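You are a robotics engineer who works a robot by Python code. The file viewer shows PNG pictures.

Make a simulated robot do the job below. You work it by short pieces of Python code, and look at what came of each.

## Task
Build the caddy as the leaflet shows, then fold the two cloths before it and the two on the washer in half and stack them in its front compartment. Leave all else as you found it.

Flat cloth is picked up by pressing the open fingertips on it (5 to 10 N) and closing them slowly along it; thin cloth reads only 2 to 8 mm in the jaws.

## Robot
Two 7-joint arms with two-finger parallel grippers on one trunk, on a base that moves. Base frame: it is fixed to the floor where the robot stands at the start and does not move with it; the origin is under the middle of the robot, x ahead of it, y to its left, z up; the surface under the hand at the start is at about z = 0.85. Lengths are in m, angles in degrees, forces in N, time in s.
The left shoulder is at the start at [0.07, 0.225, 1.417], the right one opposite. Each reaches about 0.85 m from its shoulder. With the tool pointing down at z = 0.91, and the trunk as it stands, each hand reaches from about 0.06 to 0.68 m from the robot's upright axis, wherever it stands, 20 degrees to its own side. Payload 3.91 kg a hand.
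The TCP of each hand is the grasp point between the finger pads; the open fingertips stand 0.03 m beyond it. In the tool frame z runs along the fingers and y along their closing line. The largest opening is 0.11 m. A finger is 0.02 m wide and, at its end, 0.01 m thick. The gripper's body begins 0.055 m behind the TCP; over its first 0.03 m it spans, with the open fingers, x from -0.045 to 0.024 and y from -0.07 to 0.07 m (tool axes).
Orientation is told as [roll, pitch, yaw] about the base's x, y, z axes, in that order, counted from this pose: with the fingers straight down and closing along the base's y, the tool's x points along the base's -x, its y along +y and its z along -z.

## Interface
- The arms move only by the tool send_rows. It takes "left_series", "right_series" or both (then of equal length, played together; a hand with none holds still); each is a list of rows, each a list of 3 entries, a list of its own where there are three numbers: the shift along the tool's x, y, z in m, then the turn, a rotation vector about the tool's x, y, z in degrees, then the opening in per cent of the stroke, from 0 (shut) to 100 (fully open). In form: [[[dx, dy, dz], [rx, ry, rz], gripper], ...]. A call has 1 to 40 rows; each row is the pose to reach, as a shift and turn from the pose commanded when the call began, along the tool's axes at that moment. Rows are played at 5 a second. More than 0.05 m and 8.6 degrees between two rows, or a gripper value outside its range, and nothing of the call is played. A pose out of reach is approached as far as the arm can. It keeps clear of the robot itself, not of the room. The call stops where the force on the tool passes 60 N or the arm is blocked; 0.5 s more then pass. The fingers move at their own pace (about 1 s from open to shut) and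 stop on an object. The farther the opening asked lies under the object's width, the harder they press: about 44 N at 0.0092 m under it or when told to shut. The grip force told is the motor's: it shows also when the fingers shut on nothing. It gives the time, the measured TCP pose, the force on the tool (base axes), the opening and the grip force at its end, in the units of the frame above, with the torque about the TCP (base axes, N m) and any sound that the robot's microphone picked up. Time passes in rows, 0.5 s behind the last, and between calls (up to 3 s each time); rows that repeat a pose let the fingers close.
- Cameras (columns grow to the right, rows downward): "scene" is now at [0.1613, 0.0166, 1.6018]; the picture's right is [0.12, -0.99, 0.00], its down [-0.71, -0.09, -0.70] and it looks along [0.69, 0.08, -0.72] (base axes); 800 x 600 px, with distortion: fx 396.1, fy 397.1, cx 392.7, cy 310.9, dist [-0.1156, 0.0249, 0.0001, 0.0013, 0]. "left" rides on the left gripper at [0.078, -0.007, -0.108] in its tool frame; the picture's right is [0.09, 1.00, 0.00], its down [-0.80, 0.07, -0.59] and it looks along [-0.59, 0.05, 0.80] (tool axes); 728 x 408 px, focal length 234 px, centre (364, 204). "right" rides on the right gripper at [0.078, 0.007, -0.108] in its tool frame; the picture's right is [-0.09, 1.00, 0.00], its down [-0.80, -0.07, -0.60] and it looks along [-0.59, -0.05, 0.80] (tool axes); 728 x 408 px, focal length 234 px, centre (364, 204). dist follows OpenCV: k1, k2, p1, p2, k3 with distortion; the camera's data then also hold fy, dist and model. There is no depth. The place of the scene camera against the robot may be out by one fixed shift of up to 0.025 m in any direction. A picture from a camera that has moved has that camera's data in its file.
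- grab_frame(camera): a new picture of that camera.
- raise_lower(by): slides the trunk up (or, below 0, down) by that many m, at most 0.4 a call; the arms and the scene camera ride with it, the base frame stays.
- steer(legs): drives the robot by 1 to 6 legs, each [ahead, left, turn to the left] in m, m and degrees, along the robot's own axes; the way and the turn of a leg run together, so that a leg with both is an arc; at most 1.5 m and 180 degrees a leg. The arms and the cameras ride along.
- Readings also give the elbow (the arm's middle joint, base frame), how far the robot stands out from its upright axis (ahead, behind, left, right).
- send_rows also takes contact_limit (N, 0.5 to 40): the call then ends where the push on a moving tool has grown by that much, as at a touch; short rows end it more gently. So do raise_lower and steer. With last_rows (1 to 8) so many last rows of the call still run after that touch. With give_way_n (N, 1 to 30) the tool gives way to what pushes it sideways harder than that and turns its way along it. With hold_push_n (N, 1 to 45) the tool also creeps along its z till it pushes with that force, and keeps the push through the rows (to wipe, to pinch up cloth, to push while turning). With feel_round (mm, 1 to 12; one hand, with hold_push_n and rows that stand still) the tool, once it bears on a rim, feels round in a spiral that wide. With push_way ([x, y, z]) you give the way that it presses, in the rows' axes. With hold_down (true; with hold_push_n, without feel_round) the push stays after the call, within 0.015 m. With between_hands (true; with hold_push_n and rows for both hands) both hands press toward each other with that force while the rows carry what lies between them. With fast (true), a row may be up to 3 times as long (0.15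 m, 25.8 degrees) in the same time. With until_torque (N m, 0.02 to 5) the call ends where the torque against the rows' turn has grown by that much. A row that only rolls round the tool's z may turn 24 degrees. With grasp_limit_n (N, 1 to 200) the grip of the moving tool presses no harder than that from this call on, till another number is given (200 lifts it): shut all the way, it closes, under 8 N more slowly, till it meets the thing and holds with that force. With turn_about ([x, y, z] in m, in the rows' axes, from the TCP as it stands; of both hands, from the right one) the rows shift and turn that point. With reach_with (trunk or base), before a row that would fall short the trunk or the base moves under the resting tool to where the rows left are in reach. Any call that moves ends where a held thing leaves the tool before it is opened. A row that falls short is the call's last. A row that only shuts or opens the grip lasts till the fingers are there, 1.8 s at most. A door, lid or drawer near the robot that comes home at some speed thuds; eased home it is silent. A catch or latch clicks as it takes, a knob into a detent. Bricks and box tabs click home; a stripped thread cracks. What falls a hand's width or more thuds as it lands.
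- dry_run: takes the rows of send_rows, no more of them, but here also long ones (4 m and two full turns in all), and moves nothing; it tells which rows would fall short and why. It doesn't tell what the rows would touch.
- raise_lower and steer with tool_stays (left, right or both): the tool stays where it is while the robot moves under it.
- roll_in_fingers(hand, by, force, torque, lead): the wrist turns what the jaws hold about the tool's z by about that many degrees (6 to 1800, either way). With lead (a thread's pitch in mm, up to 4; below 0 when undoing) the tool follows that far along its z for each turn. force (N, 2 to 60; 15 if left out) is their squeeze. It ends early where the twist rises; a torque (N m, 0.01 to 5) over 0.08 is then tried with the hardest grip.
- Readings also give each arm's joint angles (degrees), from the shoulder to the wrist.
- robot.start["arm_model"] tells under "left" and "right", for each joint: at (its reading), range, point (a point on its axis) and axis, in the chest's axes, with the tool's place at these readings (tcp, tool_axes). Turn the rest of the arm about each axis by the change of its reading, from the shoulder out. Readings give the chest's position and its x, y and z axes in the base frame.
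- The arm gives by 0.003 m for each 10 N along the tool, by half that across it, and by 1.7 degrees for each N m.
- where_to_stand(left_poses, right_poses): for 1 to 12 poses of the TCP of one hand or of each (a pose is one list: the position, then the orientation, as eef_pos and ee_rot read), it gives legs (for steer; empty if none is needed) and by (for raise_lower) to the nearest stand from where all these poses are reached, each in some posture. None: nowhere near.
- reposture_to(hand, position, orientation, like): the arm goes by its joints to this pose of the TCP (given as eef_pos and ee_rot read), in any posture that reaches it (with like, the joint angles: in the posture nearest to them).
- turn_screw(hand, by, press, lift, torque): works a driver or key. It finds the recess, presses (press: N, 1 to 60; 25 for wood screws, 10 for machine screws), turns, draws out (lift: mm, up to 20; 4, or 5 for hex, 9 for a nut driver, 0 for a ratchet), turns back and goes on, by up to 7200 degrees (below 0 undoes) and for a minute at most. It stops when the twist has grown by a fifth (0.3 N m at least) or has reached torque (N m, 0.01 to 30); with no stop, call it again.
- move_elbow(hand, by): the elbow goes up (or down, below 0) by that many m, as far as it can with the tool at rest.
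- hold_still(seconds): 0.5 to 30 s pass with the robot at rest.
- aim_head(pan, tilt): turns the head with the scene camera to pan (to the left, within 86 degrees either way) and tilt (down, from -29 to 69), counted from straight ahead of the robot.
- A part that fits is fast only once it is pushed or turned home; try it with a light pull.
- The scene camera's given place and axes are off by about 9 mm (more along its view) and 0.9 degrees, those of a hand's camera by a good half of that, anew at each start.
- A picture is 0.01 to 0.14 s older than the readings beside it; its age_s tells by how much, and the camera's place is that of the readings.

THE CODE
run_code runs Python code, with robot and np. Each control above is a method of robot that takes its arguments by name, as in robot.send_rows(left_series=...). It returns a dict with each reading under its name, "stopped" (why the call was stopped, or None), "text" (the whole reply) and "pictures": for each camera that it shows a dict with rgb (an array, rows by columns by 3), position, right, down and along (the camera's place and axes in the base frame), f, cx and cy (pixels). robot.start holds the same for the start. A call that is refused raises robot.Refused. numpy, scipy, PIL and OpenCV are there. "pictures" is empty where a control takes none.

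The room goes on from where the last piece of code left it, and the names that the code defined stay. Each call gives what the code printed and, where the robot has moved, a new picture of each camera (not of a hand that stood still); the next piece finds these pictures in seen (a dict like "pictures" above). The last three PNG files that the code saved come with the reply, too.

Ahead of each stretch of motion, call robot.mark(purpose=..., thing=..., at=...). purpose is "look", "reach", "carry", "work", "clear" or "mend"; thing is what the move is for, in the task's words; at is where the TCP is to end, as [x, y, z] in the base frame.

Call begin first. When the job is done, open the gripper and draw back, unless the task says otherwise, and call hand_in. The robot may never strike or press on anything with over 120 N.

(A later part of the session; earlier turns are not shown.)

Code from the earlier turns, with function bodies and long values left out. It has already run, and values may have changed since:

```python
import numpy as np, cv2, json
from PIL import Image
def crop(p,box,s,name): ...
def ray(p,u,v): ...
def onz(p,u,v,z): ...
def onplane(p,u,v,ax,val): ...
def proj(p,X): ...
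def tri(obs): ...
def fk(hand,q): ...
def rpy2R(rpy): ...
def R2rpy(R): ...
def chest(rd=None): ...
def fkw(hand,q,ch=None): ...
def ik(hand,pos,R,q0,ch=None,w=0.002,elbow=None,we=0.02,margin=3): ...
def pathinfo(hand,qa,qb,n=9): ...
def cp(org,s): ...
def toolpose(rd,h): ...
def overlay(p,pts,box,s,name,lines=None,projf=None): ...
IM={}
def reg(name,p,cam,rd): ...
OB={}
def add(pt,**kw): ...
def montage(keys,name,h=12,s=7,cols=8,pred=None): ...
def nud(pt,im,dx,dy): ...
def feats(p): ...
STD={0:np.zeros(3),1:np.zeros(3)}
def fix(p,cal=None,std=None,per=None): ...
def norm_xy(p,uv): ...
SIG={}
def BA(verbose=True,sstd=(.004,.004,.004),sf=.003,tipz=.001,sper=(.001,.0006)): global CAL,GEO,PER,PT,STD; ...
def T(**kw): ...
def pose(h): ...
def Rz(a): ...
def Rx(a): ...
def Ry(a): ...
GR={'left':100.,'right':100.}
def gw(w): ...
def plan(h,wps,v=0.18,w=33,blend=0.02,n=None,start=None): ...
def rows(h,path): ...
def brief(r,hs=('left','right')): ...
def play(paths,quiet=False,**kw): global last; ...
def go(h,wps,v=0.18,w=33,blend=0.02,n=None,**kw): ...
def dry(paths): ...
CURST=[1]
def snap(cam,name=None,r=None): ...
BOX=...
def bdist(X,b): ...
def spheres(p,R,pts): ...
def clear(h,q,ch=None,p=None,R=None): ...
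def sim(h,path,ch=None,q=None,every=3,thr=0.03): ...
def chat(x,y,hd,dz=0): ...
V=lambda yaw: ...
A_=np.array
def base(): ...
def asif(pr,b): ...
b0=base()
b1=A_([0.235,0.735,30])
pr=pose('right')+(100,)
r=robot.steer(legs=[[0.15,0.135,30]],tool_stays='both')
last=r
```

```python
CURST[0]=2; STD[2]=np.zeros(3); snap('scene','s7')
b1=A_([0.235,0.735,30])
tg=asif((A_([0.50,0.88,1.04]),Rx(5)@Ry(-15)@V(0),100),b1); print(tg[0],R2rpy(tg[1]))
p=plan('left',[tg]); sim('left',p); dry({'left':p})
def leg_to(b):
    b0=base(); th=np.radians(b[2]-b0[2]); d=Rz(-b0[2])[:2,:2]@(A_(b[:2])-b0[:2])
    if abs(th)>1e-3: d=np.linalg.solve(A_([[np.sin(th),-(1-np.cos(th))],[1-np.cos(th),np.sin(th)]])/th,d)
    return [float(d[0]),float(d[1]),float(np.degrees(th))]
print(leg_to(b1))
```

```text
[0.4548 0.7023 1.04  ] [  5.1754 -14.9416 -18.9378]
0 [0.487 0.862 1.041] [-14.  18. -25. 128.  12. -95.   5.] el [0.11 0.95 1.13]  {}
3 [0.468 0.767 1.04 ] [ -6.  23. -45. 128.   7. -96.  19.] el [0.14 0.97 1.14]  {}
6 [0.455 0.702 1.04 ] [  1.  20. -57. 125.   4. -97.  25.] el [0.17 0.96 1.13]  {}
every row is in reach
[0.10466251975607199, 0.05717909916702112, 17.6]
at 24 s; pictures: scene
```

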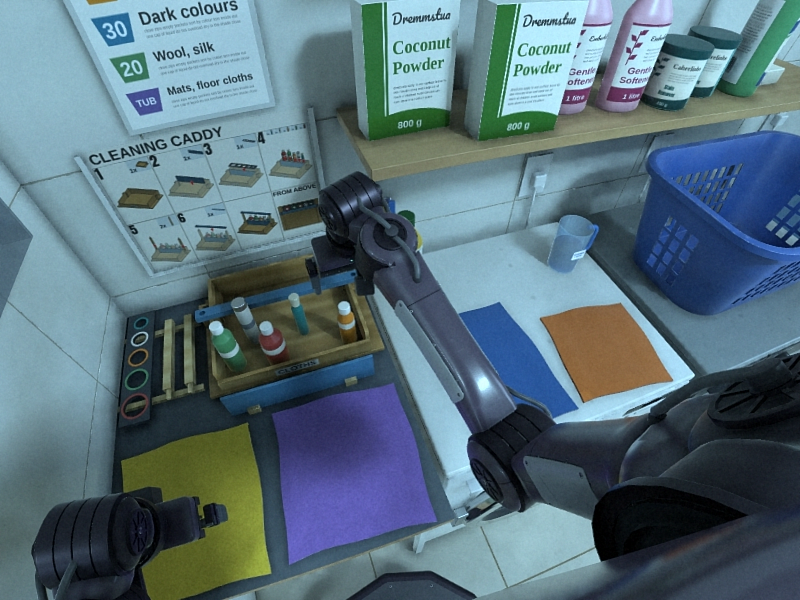

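```python
robot.mark(purpose="reach",thing="caddy handle",at=[0.868,0.818,1.09])
r=play({'left':p})
if not r['stopped']:
    r=robot.steer(legs=[leg_to(b1)]); last=r; brief(r); print(r['robot x, y, heading'],r['stands out'],r['chest position'])
    CURST[0]=3; STD[3]=np.zeros(3); snap('scene','s8'); snap('right','r8')
```

```text
t=26.1 stopped=None
 left: [0.4549, 0.7037, 1.0395] [5.2, -14.8, -18.6] F=[0.8, -0.7, 1.0] M=[0.13, 0.16, 0.14] w=0.1099 g=0.1 q=[2.1, 20.6, -58.3, 125.0, 3.7, -97.9, 26.9] el=[0.176, 0.969, 1.131]
 left joints allow a turn about the tool's z of: [10.0, -180.0] | stops so far: 1
t=28.1 stopped=None
 left: [0.4992, 0.882, 1.0393] [5.1, -14.8, -1.8] F=[0.4, 0.2, 1.1] M=[-0.2, 0.03, 0.07] w=0.1099 g=0.0 q=[1.8, 20.7, -58.1, 125.1, 3.6, -97.7, 26.3] el=[0.152, 1.05, 1.131]
 right: [0.8679, 0.8173, 1.0905] [-0.1, -18.1, 17.9] F=[1.0, -0.1, 0.3] M=[0.13, 0.07, 0.14] w=0.1099 g=0.1 q=[21.0, 3.1, -0.5, 93.2, -6.0, -96.3, 17.5] el=[0.521, 0.621, 1.1439]
 stops so far: 1
[0.2292, 0.7302, 29.9] [0.63, 0.26, 0.39, 0.31] [0.2355, 0.7353, 1.4167]
at 28 s; pictures: scene, right, left
```

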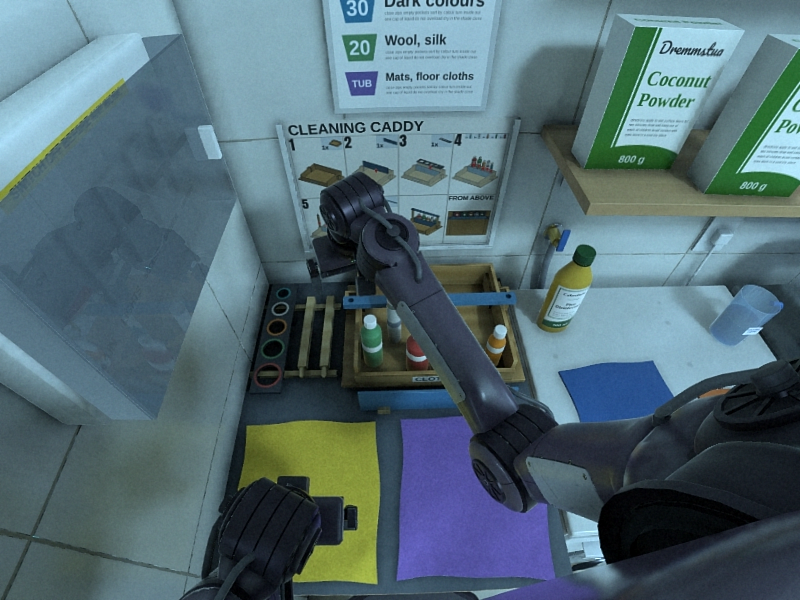

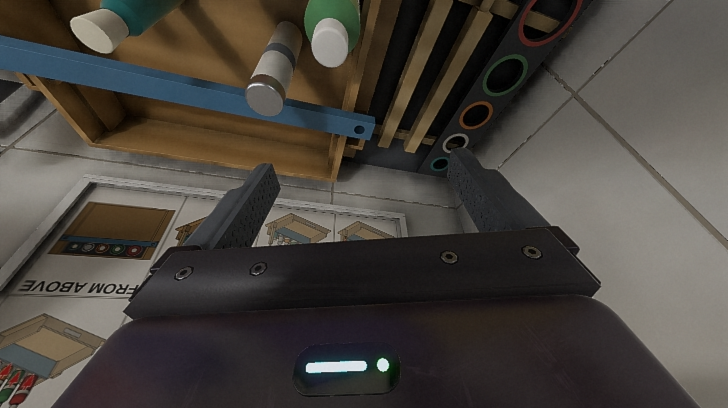

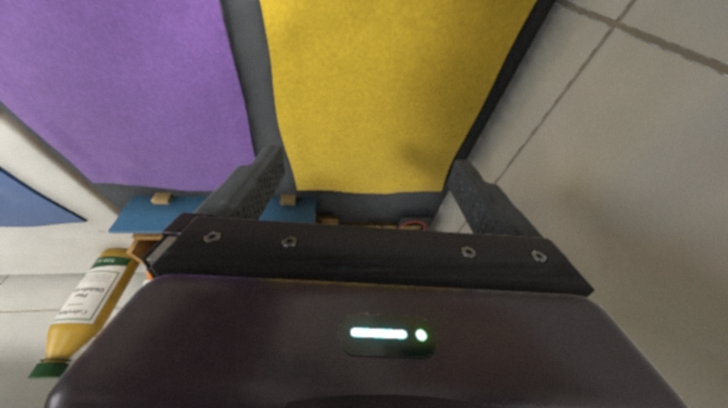

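```python
def zoom(n,box,s,name,g=0.7,rot=False,grid=0):
    p=IM[n] if isinstance(n,str) else n
    im=cv2.resize(p['rgb'][box[1]:box[3],box[0]:box[2]],None,fx=s,fy=s,interpolation=cv2.INTER_CUBIC)
    im=np.clip((im/255.)**g*255,0,255).astype(np.uint8)
    if rot: im=im[::-1,::-1].copy()
    Image.fromarray(im).save(name)
zoom('r8',(0,0,600,200),2.5,'a.png',rot=True)
zoom('r8',(0,170,200,408),4.5,'b.png',rot=True)
zoom('r5',(300,0,728,230),3.4,'c.png',rot=True)
```

```text
at 28 s; pictures: a.png, b.png, c.png
```

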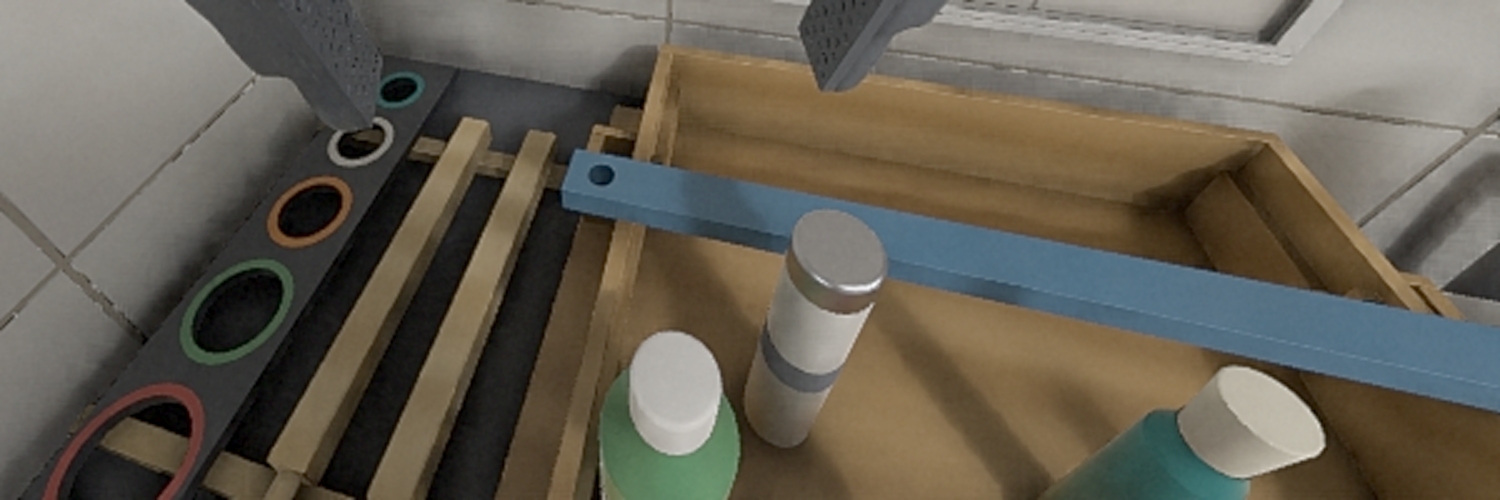

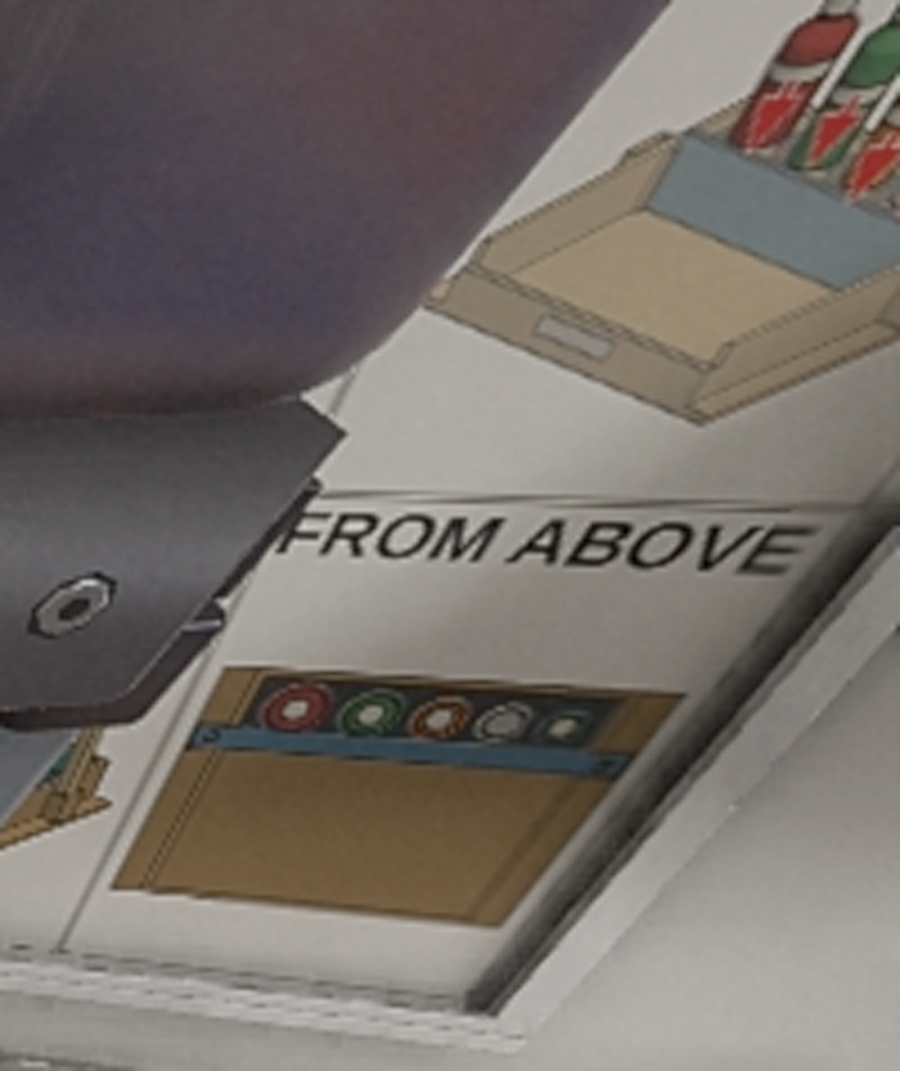

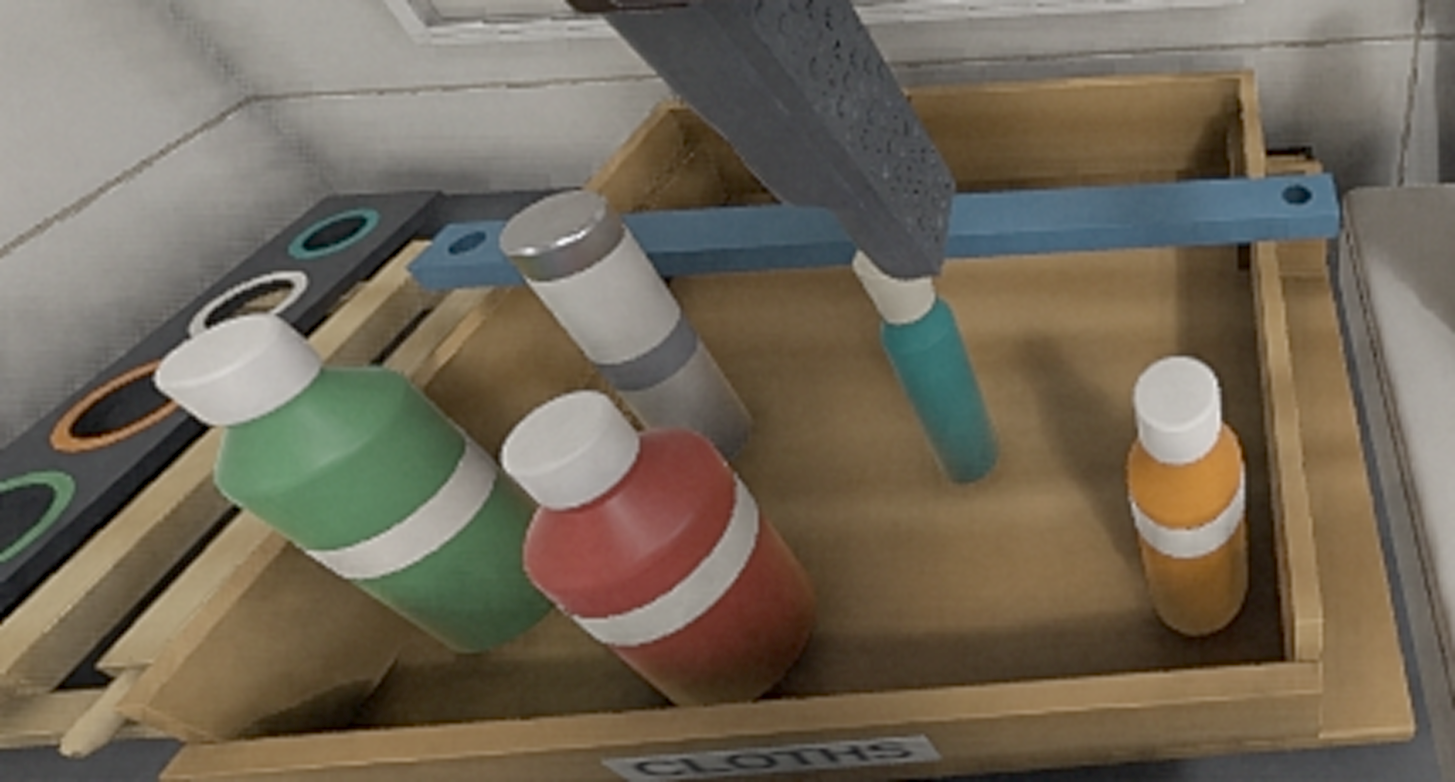

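```python
def cr(box,s): return lambda X,Y:(box[2]-(X+.5)/s-.5,box[3]-(Y+.5)/s-.5)
a8=cr((0,0,600,200),2.5); a5=cr((300,0,728,230),3.4)
for k,v in dict(hL=(601,175),tBL=(663,44),tBR=(1276,134),rteal=(400,90),rwhite=(361,141),rorange=(310,211),rgreen=(238,312),cwhite=(838,251),cgreen=(675,381),cteal=(1274,414)).items(): add(k,r8=a8(*v))
for k,v in dict(hL=(467,243),hR=(1297,194),tBL=(664,101),tBR=(1253,71),rteal=(334,233),rwhite=(248,303),cwhite=(553,223),cgreen=(218,351),cred=(556,433),corange=(1177,394)).items(): add(k,r5=a5(*v))
add('bFL',r5=(249,40)); add('bFR',r5=(76,68))
def auto(ims,names):
    ks=[]
    for im in ims:
        f=fix(IM[im])
        for n in names:
            u,v=proj(f,PT[n])[0]
            if 5<u<f['rgb'].shape[1]-5 and 5<v<f['rgb'].shape[0]-5 and (n,im) not in OB: OB[(n,im)]=(u,v); ks.append((n,im))
    return ks
for k in [k for k in OB if k[0] in('sf53','sf54','sf55','sf56','sf106')]: OB.pop(k)
OB.pop(('dTR','s0'));OB.pop(('dTR','s2'))
BA(verbose=False)
ks=auto(['s5','s7','s8'],['hL','hR','tBL','tBR','rred','rgreen','rorange','rwhite','rteal','cgreen','cred','corange','dTL','pFL','pNL','yFR','yNR','bFL','oFL'])
print(len(ks)); montage(ks,'a.png',h=12,s=6,cols=10)
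```

```text
cost 201.49488804006563 tool [ 1.4  0.8 -0.4  1.7  0.6 -1.  -0.1  0.1 -0.6  0.6  0.6 -1.2  0.3 -0.5 -0.5  0.8  0.6  0.6  0.3 -0.4  0.4 -0.7 -0.1 -0.7  0.5  0.1 -0.6  0.6 -0.3
  0.1  0.3 -0.7]
scene [-1.22 -0.29  0.75] [-0.006   0.0018  0.0348 -0.0003 -0.0084  0.0015  0.0109]
left [ 0.18 -0.38  0.28] [-0.0014  0.0079  0.0037 -0.0024]
right [0.04 0.33 0.09] [0.0005 0.002  0.0073 0.0011]
[ 0.0093  0.0557  0.0298  0.0236 -0.0647  0.0247  0.0451] {0: array([-0.0035,  0.0011, -0.003 ]), 1: array([0., 0., 0.]), 2: array([0., 0., 0.]), 3: array([0.0002, 0.0007, 0.0011])}
57
at 28 s; pictures: a.png
```

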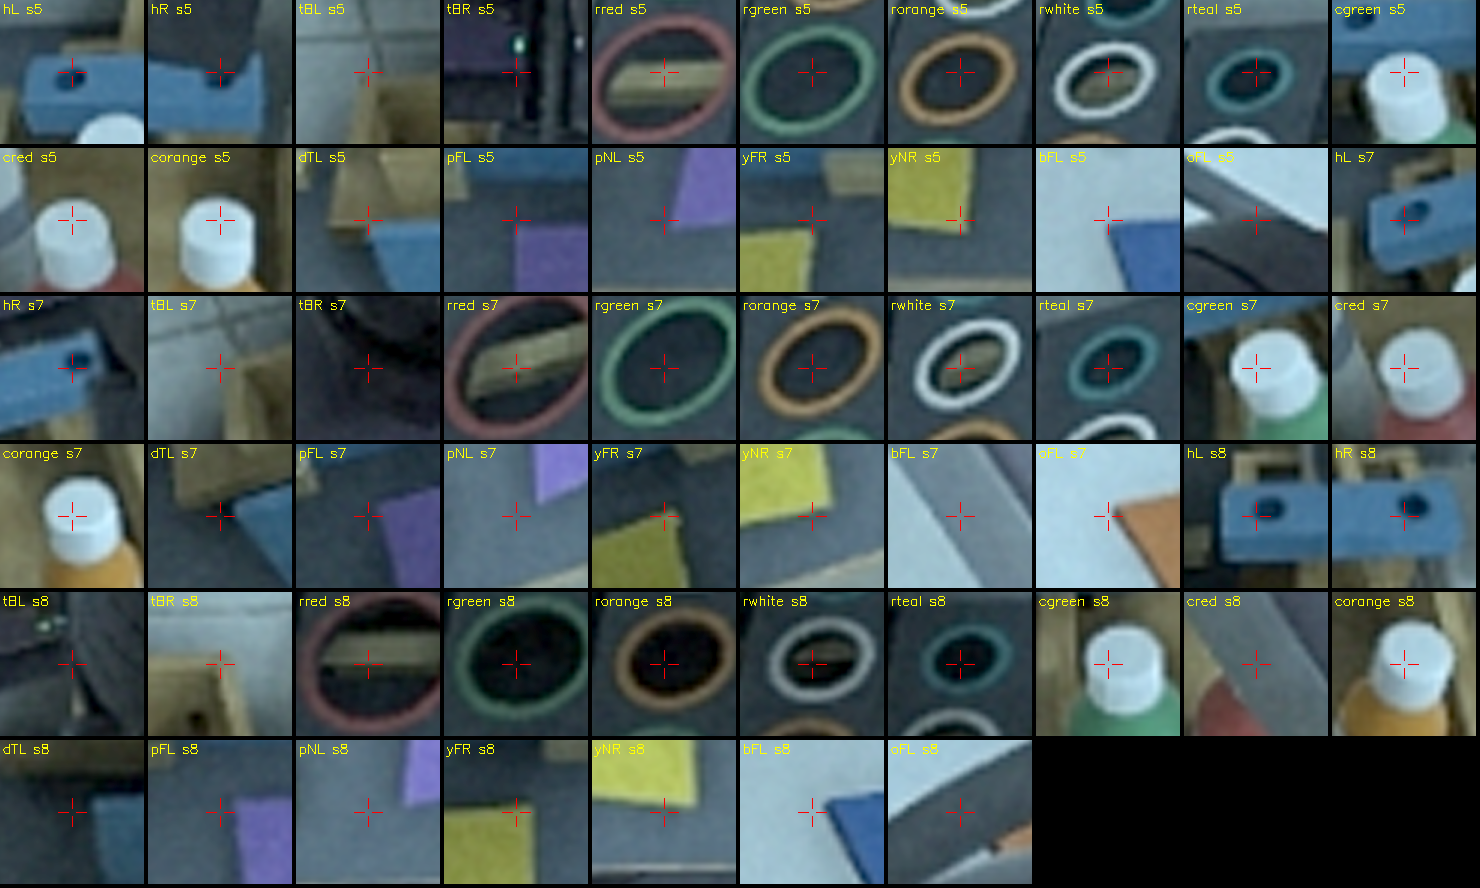

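```python
def nuds(s,L):
    for pt,im,*d in L:
        if not d: OB.pop((pt,im),None)
        else: u,v=OB[(pt,im)]; OB[(pt,im)]=(u+d[0]/s,v+d[1]/s)
nuds(6,[('hL','s5',-3,7),('hR','s5'),('tBL','s5',-3,7),('tBR','s5'),('rred','s5',-1,8),('rgreen','s5',-3,8),('rorange','s5',-2,7),('rwhite','s5',-3,7),('rteal','s5',-6,7),('cgreen','s5',-1,8),('cred','s5',1,7),('corange','s5',-2,5),('dTL','s5',-2,6),('pFL','s5',0,6),('pNL','s5',7,8),('yFR','s5',2,11),('yNR','s5',4,13),('bFL','s5',0,5),('oFL','s5'),
('hL','s7',11,-8),('hR','s7',6,-7),('tBL','s7',4,-6),('tBR','s7'),('rred','s7',8,-5),('rgreen','s7',6,-6),('rorange','s7',8,-6),('rwhite','s7',8,-4),('rteal','s7',4,-5),('cgreen','s7',13,-6),('cred','s7',10,-8),('corange','s7',7,-9),('dTL','s7',12,-8),('pFL','s7',11,-10),('pNL','s7',22,-10),('yFR','s7',14,-4),('yNR','s7',21,-9),('bFL','s7'),('oFL','s7',8,-8),
('hL','s8',12,-7),('hR','s8',8,-9),('tBL','s8'),('tBR','s8',9,-8),('rred','s8',12,-6),('rgreen','s8',10,-6),('rorange','s8',11,-5),('rwhite','s8',10,-5),('rteal','s8',8,-6),('cgreen','s8',14,-9),('cred','s8'),('corange','s8',11,-12),('dTL','s8',19,-12),('pFL','s8',15,-12),('pNL','s8'),('yFR','s8',15,-5),('yNR','s8'),('bFL','s8',14,-10),('oFL','s8')])
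for n in PT:
    if n[0] in 'bopy' and len(n)==3: SIG[n]=1.2
    if n.startswith('sf'): SIG[n]=0.8
BA()
def showPT(): 
    for k,v in PT.items():
        if not k.startswith('sf'): print(k,v,end='; ')
showPT()
```

```text
s0 129 rms 0.38 [('sf57', [0.2, -1.8]), ('sf60', [0.3, -1.9])]
l0 9 rms 0.45 []
r0 5 rms 0.6 []
s2 121 rms 0.39 []
l2 10 rms 0.4 []
s3 131 rms 0.46 []
l3 5 rms 0.52 []
r3 7 rms 0.47 []
r5 12 rms 0.28 []
s5 16 rms 0.17 []
s7 17 rms 0.23 []
s8 14 rms 0.21 []
r8 10 rms 0.23 []
cost 141.51640862024408 tool [ 1.3  0.8 -0.5  1.7  0.6 -1.1 -0.   0.1 -0.5  0.7  0.5 -1.1  0.2 -0.5 -0.4  0.7  0.5  0.5  0.2 -0.4  0.4 -0.6 -0.2 -0.7  0.4  0.1 -0.5  0.5 -0.2
  0.1  0.1 -0.7]
scene [-1.17 -0.27  0.81] [-0.0048 -0.0003  0.0247  0.0016 -0.0045  0.0043  0.0015]
left [ 0.16 -0.43  0.3 ] [-0.0012  0.0078  0.0039 -0.0015]
right [0.04 0.4  0.07] [0.0003 0.002  0.0076 0.0005]
[ 0.0093  0.0556  0.0298  0.024  -0.0649  0.0245  0.0447] {0: array([-0.0022,  0.0008, -0.0005]), 1: array([0., 0., 0.]), 2: array([-0.0004,  0.0009, -0.0005]), 3: array([-0.0006,  0.0015,  0.0003])}
bFL [0.7872 0.4048 0.8531]; bFR [0.7976 0.1829 0.8542]; bNL [0.487  0.3941 0.8526]; bNR [0.4972 0.1707 0.8523]; cgreen [0.8351 0.7924 0.9999]; corange [0.8154 0.5483 0.9761]; cred [0.8133 0.7031 0.9851]; cteal [0.8693 0.6382 0.9812]; cwhite [0.8874 0.7462 0.9886]; dTL [0.7308 0.8219 0.9181]; hL [0.9363 0.8351 0.9377]; hR [0.9272 0.4995 0.9392]; oFL [0.7227 0.1157 0.8519]; oFR [ 0.6892 -0.101   0.853 ]; oNL [0.5042 0.1522 0.8511]; oNR [ 0.47   -0.0623  0.8537]; pFL [0.7004 0.7433 0.8559]; pFR [0.6843 0.4942 0.8538]; pNL [0.4306 0.7677 0.8509]; pNR [0.41   0.5134 0.8593]; rackNL [0.7682 1.0456 0.8644]; rackNR [0.7654 0.9825 0.8641]; rgreen [0.8685 1.0097 0.8679]; rorange [0.9279 1.0095 0.8662]; rred [0.8063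 1.0134 0.864 ]; rteal [1.0282 1.0059 0.8669]; rwhite [0.9803 1.0075 0.8671]; tBL [1.0507 0.821  0.9226]; tBR [1.0422 0.508  0.924 ]; yFR [0.6997 0.7915 0.8545]; yNL [0.4235 1.0224 0.8719]; yNR [0.427 0.797 0.853];
at 28 s; pictures: none, as the robot has not moved
```

```python
PSI=-1.55
BOX['bottles']=([0.79,0.53,0.85],[0.905,0.815,0.99])
Rh=V(90+PSI); hc=(PT['hL']+PT['hR'])/2
p1=plan('right',[([hc[0],hc[1],1.045],Rh,gw(.06)),([hc[0],hc[1],1.01],Rh,gw(.046))])
p2=plan('right',[([hc[0],hc[1],.955],None,None),([hc[0],hc[1],1.05],None,None),([0.77,0.65,1.05],Ry(-10)@Rh,None),([0.66,0.64,0.97],Rh,None),([0.66,0.64,0.888],Rh,None),([0.66,0.64,0.97],Rh,None),([0.727,0.68,0.97],Rh,None),([0.727,0.68,0.92],Rh,None),([0.727,0.68,1.0],Rh,None),([0.76,0.667,1.075],Ry(-15)@Rh,None),([0.965,0.667,1.08],Rh,None),([0.965,0.667,.93],Rh,None)],start=p1[-1][:2])
sim('right',p1+p2,every=4); dry({'right':p1+p2})
```

```text
0 [0.869 0.816 1.09 ] [ 22.   3.  -0.  92.  -6. -96.  17.] el [0.53 0.62 1.15]  {}
4 [0.889 0.768 1.076] [ 24.   0.  14.  87. -19. -99.  -7.] el [0.53 0.64 1.15]  {}
8 [0.911 0.716 1.06 ] [  30.    3.   24.   77.  -31. -102.  -29.] el [0.56 0.63 1.17]  {}
12 [0.931 0.669 1.035] [  34.    9.   27.   64.  -40. -102.  -46.] el [0.59 0.61 1.18]  {}
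16 [0.932 0.667 0.981] [ 33.  13.  21.  57. -38. -92. -46.] el [0.59 0.59 1.18]  {}
20 [0.91  0.665 1.049] [  31.    5.   30.   74.  -41. -106.  -48.] el [0.57 0.62 1.17]  {}
24 [0.771 0.65  1.046] [   5.  -12.   33.  113.  -48. -107.  -47.] el [0.42 0.64 1.12]  {}
28 [0.664 0.64  0.964] [-12. -17.  32. 116. -51. -99. -43.] el [0.33 0.61 1.13]  {}
32 [0.661 0.641 0.95 ] [-14. -15.  30. 114. -49. -97. -42.] el [0.32 0.6  1.13]  {}
36 [0.727 0.68  0.935] [ -3.  -6.  23.  99. -44. -96. -38.] el [0.4  0.59 1.12]  {'bottles': 0.0}
40 [0.749 0.671 1.05 ] [   1.  -12.   27.  117.  -45. -106.  -44.] el [0.4  0.63 1.12]  {}
44 [0.873 0.667 1.078] [  24.   -1.   30.   92.  -40. -110.  -50.] el [0.53 0.63 1.15]  {}
48 [0.965 0.667 1.031] [ 40.  14.  21.  53. -33. -96. -51.] el [0.62 0.6  1.21]  {'bwall': 0.02}
52 [0.965 0.667 0.93 ] [ 43.  18.  11.  32. -24. -76. -56.] el [0.63 0.59 1.22]  {'bwall': 0.02, 'bottles': 0.0}
right hand would fall short: row 3, 4, 5, 6, 7, 8, 9, 10, 11, 12, 13, 14, 15, 16, 17, 18, 19, 20, 21, 22, 23, 24, 25, 26, 27 (row 3: the arm would meet the robot's body; short by 0.028 m and 12.0 degrees; another posture of the arm reaches the last pose; with reach_with the robot looks for a place from which the rows are in reach)
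at 28 s; pictures: scene
```

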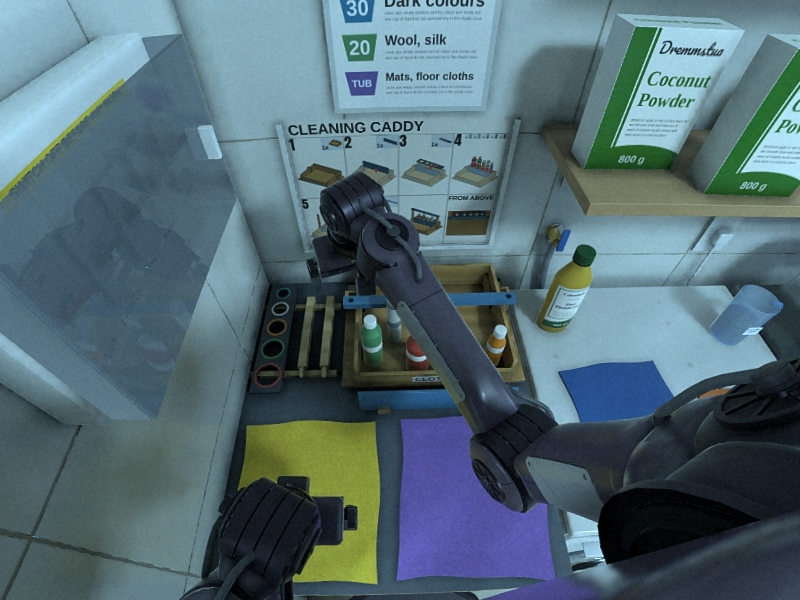

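```python
def segd(X,a,b):
    t=np.clip((X-a)@(b-a)/((b-a)@(b-a)),0,1); return np.linalg.norm(X-a-t[...,None]*(b-a),axis=-1)
def camgap(h,q):
    p,R,pts,_=fk(h,q); sy=.007 if h=='right' else -.007
    C=p+np.array([[.088,sy+y,-.125] for y in(-.02,0,.02)])@R.T
    return float(min(segd(C,pts[3],pts[4]).min(),segd(C,pts[4],pts[5]).min()))
for h,q,l in[('right',[12.4,-8.6,-30.1,97.1,-3.1,-112.1,34],'limit'),('left',[-15.3,-5.1,12.3,127.6,14.7,-97,-27.6],'limit'),('left',[-19.1,5.5,2.4,127.5,14.8,-93.3,-15.2],'free'),('left',[2.1,20.6,-58.3,125,3.7,-97.9,26.9],'10 deg'),('right',[21.1,3.1,-.4,93.1,-6,-96.3,17.5],'limit?'),('left',[-14.1,19.1,-25.2,128.6,11.9,-94.8,6.1],'limit?'),('left',[-14.9,0,1.4,127.8,5.4,-98,-6.5],'refused'),('left',[-6.7,-4.7,13,119.8,14.8,-94.6,-28.3],'10 deg')]: print(l,round(camgap(h,A_(q)),4))
_clear=clear
def clear(h,q,ch=None,p=None,R=None):
    c=_clear(h,q,ch,p,R); c['cam']=camgap(h,q)-0.04; return c
p1=plan('right',[([0.885,0.785,1.075],Rz(22)@Ry(-26)@V(0),100),([0.92,0.70,1.055],Rz(10)@Ry(-20)@V(55),gw(.08)),([hc[0],hc[1],1.04],Rh,gw(.06)),([hc[0],hc[1],1.01],Rh,gw(.046))])
sim('right',p1,every=2); dry({'right':p1})
```

```text
limit 0.0488
limit 0.0561
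free 0.0613
10 deg 0.0612
limit? 0.0575
limit? 0.0585
refused 0.0534
10 deg 0.0603
0 [0.87  0.814 1.089] [ 21.   3.  -0.  93.  -6. -95.  17.] el [0.52 0.62 1.14]  {'cam': 0.019}
2 [0.887 0.779 1.074] [ 16.   3.   7.  95. -12. -86.   9.] el [0.5  0.6  1.13]  {}
4 [0.898 0.754 1.068] [ 17.   4.  12.  93. -19. -87.  -1.] el [0.51 0.6  1.14]  {}
6 [0.908 0.729 1.062] [ 18.   5.  15.  90. -26. -88. -10.] el [0.52 0.6  1.14]  {'cam': 0.029}
8 [0.918 0.704 1.056] [ 20.   8.  18.  87. -33. -88. -19.] el [0.53 0.59 1.14]  {'cam': 0.029}
10 [0.924 0.688 1.05 ] [ 26.   7.  24.  80. -39. -94. -30.] el [0.55 0.6  1.16]  {'cam': 0.025}
12 [0.929 0.674 1.043] [  32.    8.   27.   70.  -43. -100.  -39.] el [0.58 0.61 1.18]  {'cam': 0.023}
14 [0.932 0.667 1.015] [ 34.  11.  25.  61. -43. -98. -43.] el [0.59 0.6  1.18]  {'cam': 0.028}
15 [0.932 0.667 1.01 ] [ 34.  12.  25.  60. -43. -97. -43.] el [0.59 0.6  1.18]  {'cam': 0.029}
every row is in reach
at 28 s; pictures: scene
```

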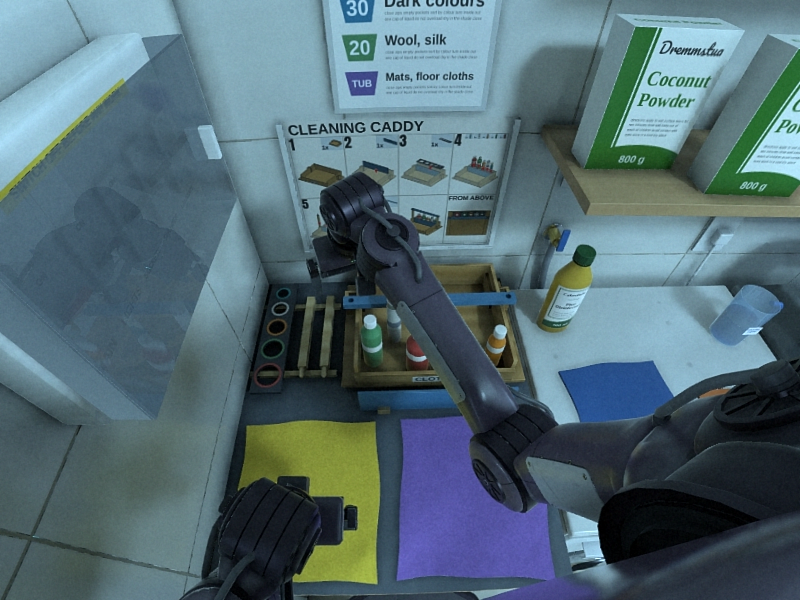

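```python
robot.mark(purpose="reach",thing="caddy handle",at=[float(hc[0]),float(hc[1]),1.01])
play({'right':p1}); snap('right','r9'); snap('scene','s9')
```

```text
t=32.3 stopped=None
 right: [0.9313, 0.6685, 1.0107] [0.0, 0.0, 88.2] F=[1.2, -0.4, 0.7] M=[0.15, 0.16, 0.0] w=0.0459 g=0.1 q=[33.6, 11.0, 25.5, 61.2, -43.0, -97.9, -42.9] el=[0.59, 0.6031, 1.183]
 right joints allow a turn about the tool's z of: [30.0, -170.0] | stops so far: 1
at 32 s; pictures: scene, right
```

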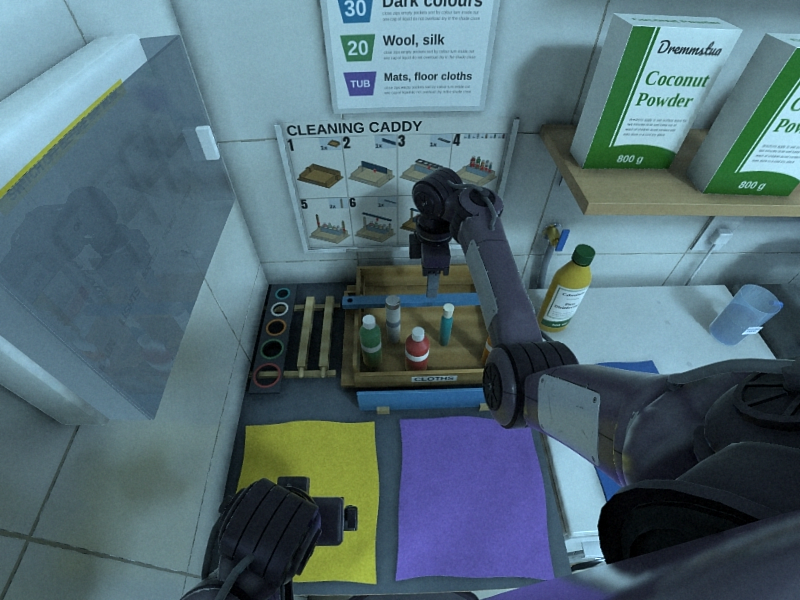

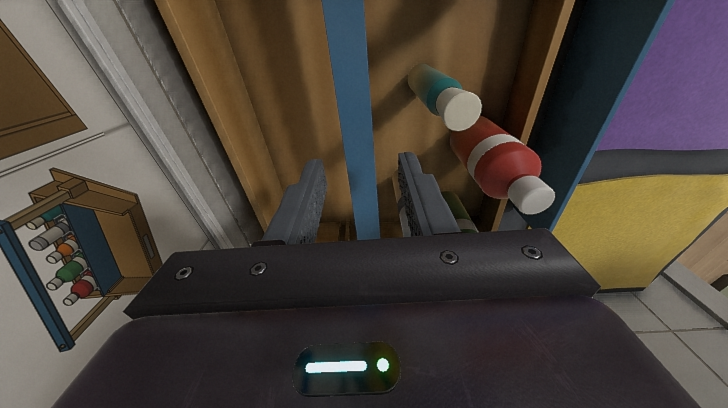

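```python
f=fix(IM['r9'])
print([onz(f,u,v,.9385) for u,v in[(323,2),(364,2),(356,236),(380,236)]])
im=IM['r9']['rgb'][160:360,0:170]; im=cv2.resize(np.ascontiguousarray(np.rot90(im,-1)),None,fx=6,fy=6,interpolation=cv2.INTER_CUBIC); Image.fromarray(((im/255.)**.65*255).astype(np.uint8)).save('a.png')
p2=plan('right',[([hc[0],hc[1],.955],Rh,None)])
p3=plan('right',[([hc[0],hc[1],1.05],None,None),([0.78,0.65,1.05],Ry(-12)@Rh,None),([0.66,0.64,0.98],Ry(-6)@Rh,None),([0.655,0.64,0.90],Rh,None)],start=p2[-1][:2])
sim('right',p2+p3,every=2); dry({'right':p2+p3})
```

```text
[array([0.943 , 0.583 , 0.9385]), array([0.9197, 0.5857, 0.9385]), array([0.9492, 0.7686, 0.9385]), array([0.9244, 0.7717, 0.9385])]
0 [0.931 0.668 1.006] [ 34.  12.  24.  60. -42. -97. -43.] el [0.59 0.6  1.18]  {'cam': 0.03}
2 [0.932 0.667 0.96 ] [ 33.  15.  18.  52. -39. -87. -43.] el [0.6  0.58 1.18]  {'bottles': 0.025}
4 [0.932 0.667 0.96 ] [ 33.  15.  18.  52. -39. -87. -43.] el [0.6  0.58 1.18]  {'bottles': 0.025}
6 [0.932 0.667 1.017] [ 34.  11.  25.  61. -42. -99. -44.] el [0.59 0.6  1.18]  {'cam': 0.028}
8 [0.896 0.663 1.05 ] [  28.    3.   31.   79.  -45. -107.  -45.] el [0.56 0.62 1.16]  {'cam': 0.022}
10 [0.828 0.655 1.05 ] [  15.   -6.   34.  100.  -49. -107.  -45.] el [0.48 0.63 1.13]  {'cam': 0.021}
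12 [0.763 0.649 1.039] [   3.  -12.   33.  114.  -52. -104.  -43.] el [0.41 0.63 1.12]  {'cam': 0.023}
14 [0.704 0.644 1.006] [  -8.  -15.   32.  119.  -55. -100.  -40.] el [0.35 0.62 1.12]  {'cam': 0.024}
16 [0.66  0.64  0.962] [-17. -13.  28. 118. -56. -94. -34.] el [0.32 0.59 1.13]  {'cam': 0.027}
18 [0.655 0.64  0.905] [-18.  -5.  24. 107. -53. -87. -30.] el [0.33 0.55 1.13]  {}
19 [0.655 0.64  0.9  ] [-18.  -4.  23. 106. -53. -87. -29.] el [0.33 0.55 1.13]  {}
every row is in reach
at 32 s; pictures: scene, a.png
```

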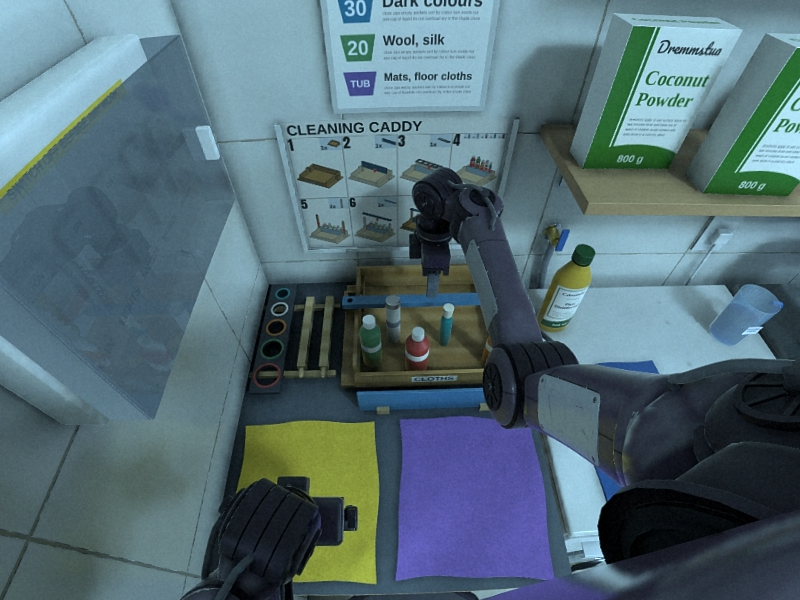

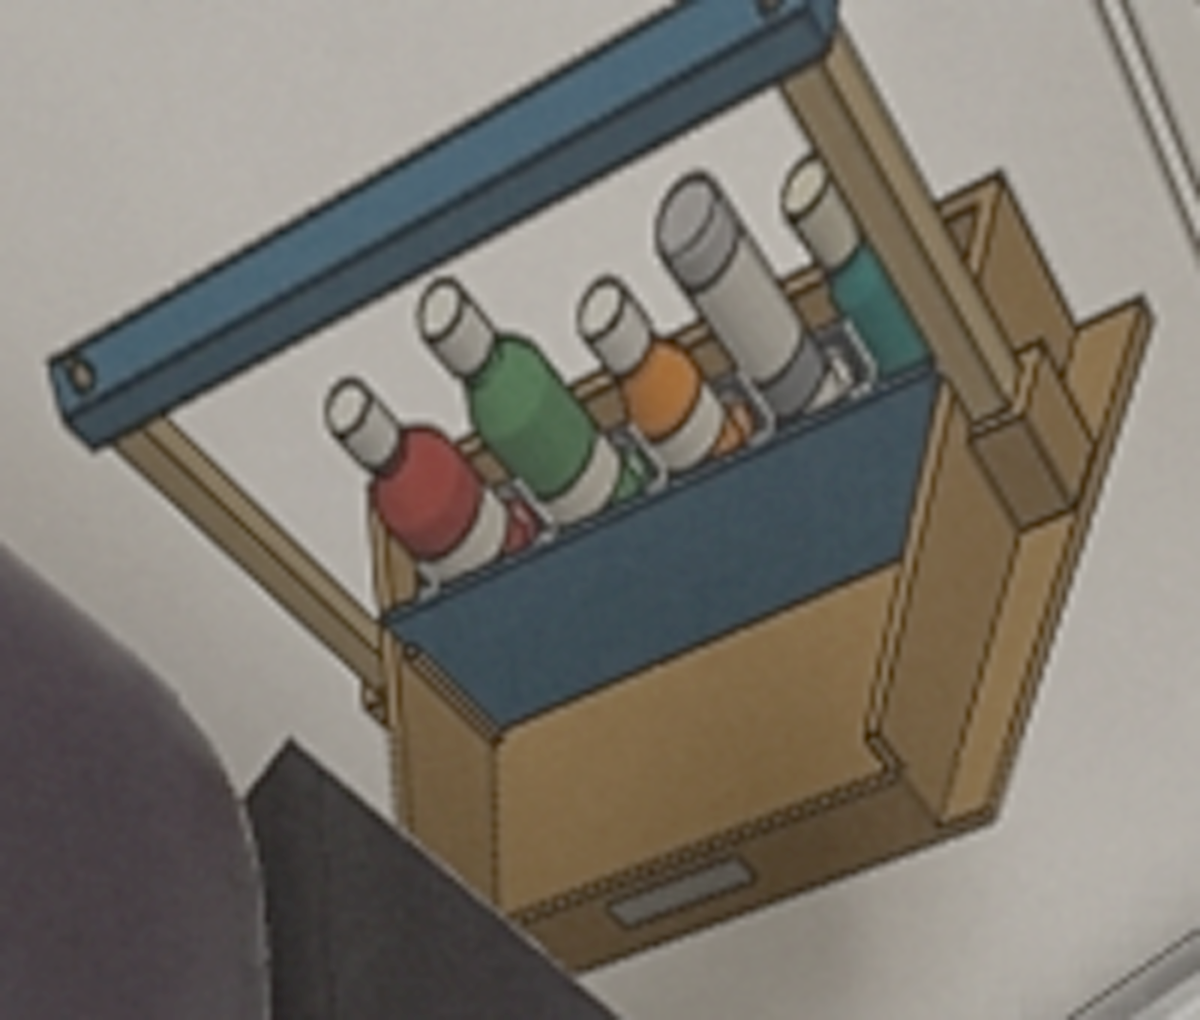

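```python
add('cteal',r9=(462.5,110.5)); add('cred',r9=(538,199.5))
g=[0.9332,0.6673]
robot.mark(purpose="reach",thing="caddy handle",at=g+[0.954])
go('right',[(g+[.954],Rh,gw(.044))],v=.12); snap('right','r10')
def grip(h,g,limit=None,quiet=False,**kw):
    p,R=pose(h)
    if limit: kw['grasp_limit_n']=limit
    global last
    last=robot.send_rows(**{h+'_series':[[[0,0,0],[0,0,0],float(g)]]},**kw); GR[h]=g
    if not quiet: brief(last,(h,))
    return last
grip('right',0,limit=30); snap('right','r11')
```

```text
t=33.6 stopped=None
 right: [0.9334, 0.6675, 0.9539] [0.2, 0.0, 88.7] F=[-0.5, -0.6, 1.1] M=[0.1, -0.07, 0.13] w=0.0459 g=0.1 q=[32.9, 15.3, 18.2, 51.2, -39.1, -86.2, -43.3] el=[0.595, 0.584, 1.186]
 right joints allow a turn about the tool's z of: [360.0, -180.0] | stops so far: 1
t=35.7 stopped=None
 right: [0.9337, 0.667, 0.9536] [0.0, -0.1, 88.7] F=[0.5, 0.5, 2.7] M=[-0.07, 0.07, 0.05] w=0.0231 g=26.2 q=[32.8, 15.4, 18.1, 51.3, -39.1, -86.0, -43.3] el=[0.595, 0.583, 1.186]
 right joints allow a turn about the tool's z of: [360.0, -180.0] | stops so far: 1
at 36 s; pictures: scene, right
```

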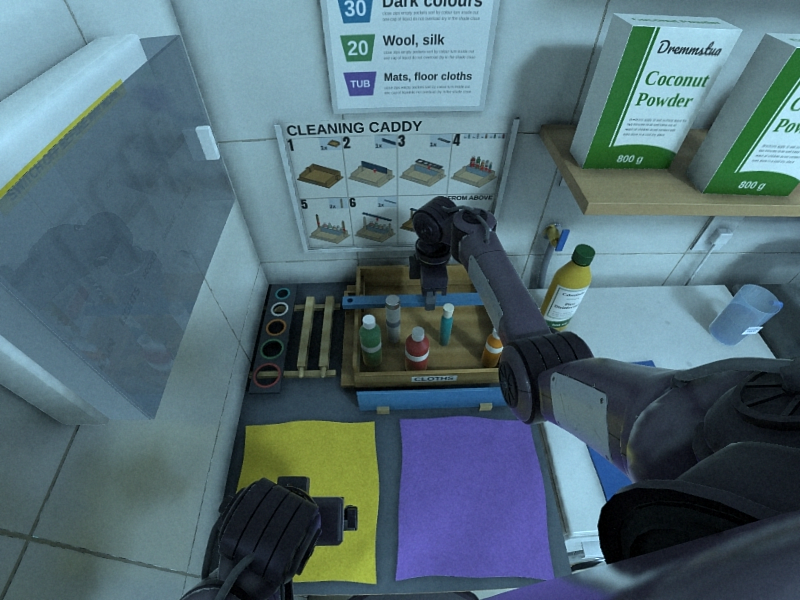

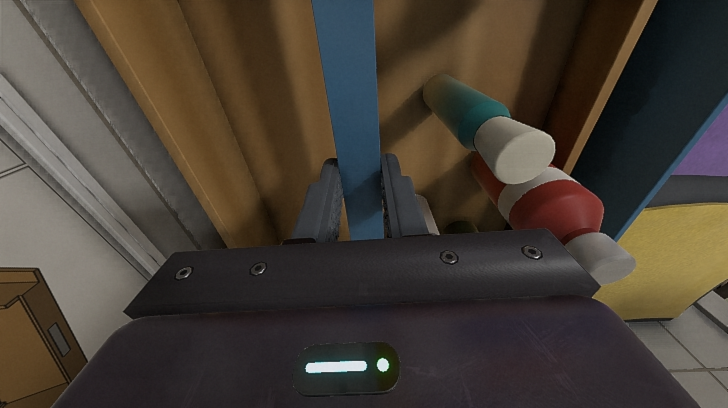

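```python
robot.mark(purpose="carry",thing="caddy handle (aside, it blocks the slots)",at=[0.655,0.64,0.886])
go('right',[([0.9337,0.667,1.058],Rh,None),([0.90,0.665,1.062],Ry(-4)@Rh,None)],v=.15,blend=.012); snap('right','r12'); snap('scene','s12')
r=go('right',[([0.775,0.65,1.058],Ry(-13)@Rh,None),([0.665,0.64,0.98],Ry(-6)@Rh,None),([0.655,0.64,0.90],Rh,None)]); snap('right','r13')
```

```text
t=37.6 stopped=None
 right: [0.8998, 0.6653, 1.0617] [-3.7, -0.3, 88.2] F=[0.4, -0.1, -0.3] M=[0.08, 0.05, 0.05] w=0.0231 g=26.8 q=[29.6, 2.3, 33.2, 80.4, -47.8, -108.6, -43.6] el=[0.556, 0.633, 1.165]
 right joints allow a turn about the tool's z of: [20.0, -150.0] | stops so far: 1
t=41.5 stopped=None
 right: [0.6555, 0.6382, 0.8991] [-0.2, 0.4, 88.6] F=[-0.4, -0.1, -0.3] M=[0.03, 0.15, 0.01] w=0.0231 g=26.3 q=[-22.1, -5.3, 17.0, 109.2, -17.4, -86.2, -59.1] el=[0.31, 0.544, 1.132]
 right joints allow a turn about the tool's z of: [320.0, -170.0] | stops so far: 1
at 42 s; pictures: scene, right
```

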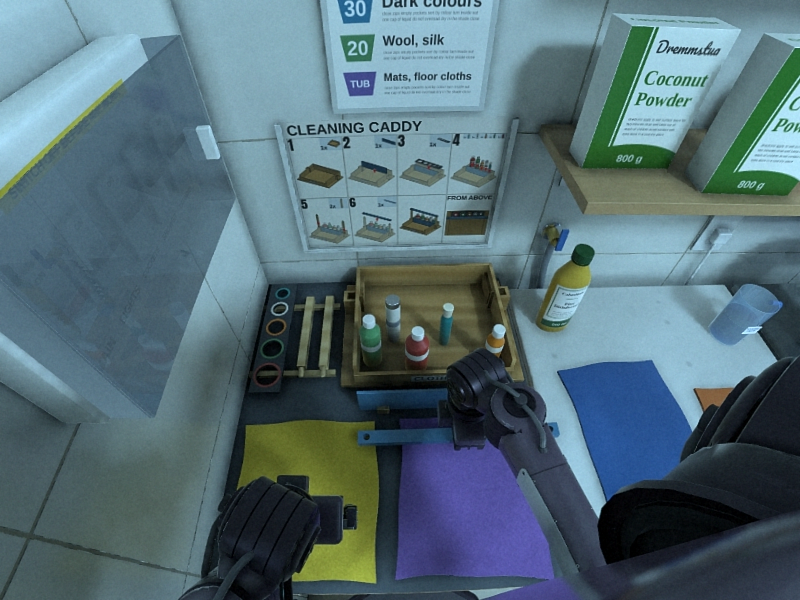

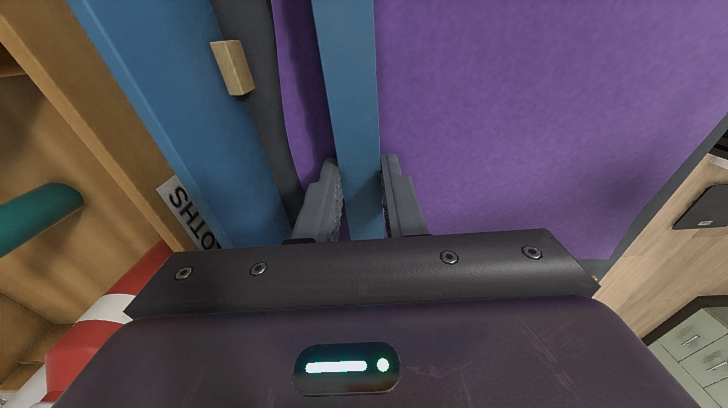

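```python
snap('scene','s13')
p,_=pose('right')
r=go('right',[([p[0],p[1],0.880],Rh,None)],n=6,blend=.001,contact_limit=6)
zoom('s13',(335,255,525,400),7,'a.png',g=.6)
zoom('r12',(150,0,600,260),3,'b.png',g=.6)
```

```text
t=43.3 stopped=stopped in row 6 (right hand): the force on the tool changed by as much as was asked; the commanded pose now lies on the row's line, as far along as the tool got
 right: [0.6563, 0.6373, 0.8846] [-0.1, -0.1, 88.6] F=[0.2, -1.0, 2.3] M=[0.01, 0.05, 0.08] w=0.0231 g=26.5 q=[-21.6, -5.0, 17.3, 106.4, -17.6, -83.9, -59.3] el=[0.313, 0.544, 1.131]
 right joints allow a turn about the tool's z of: [170.0, -210.0] | stops so far: 1 | stopped in row 6 (right hand): the force on the tool changed by as much as was asked; the commanded pose now lies on the row's line, as far along as the tool got
at 43 s; pictures: scene, right, a.png, b.png
```

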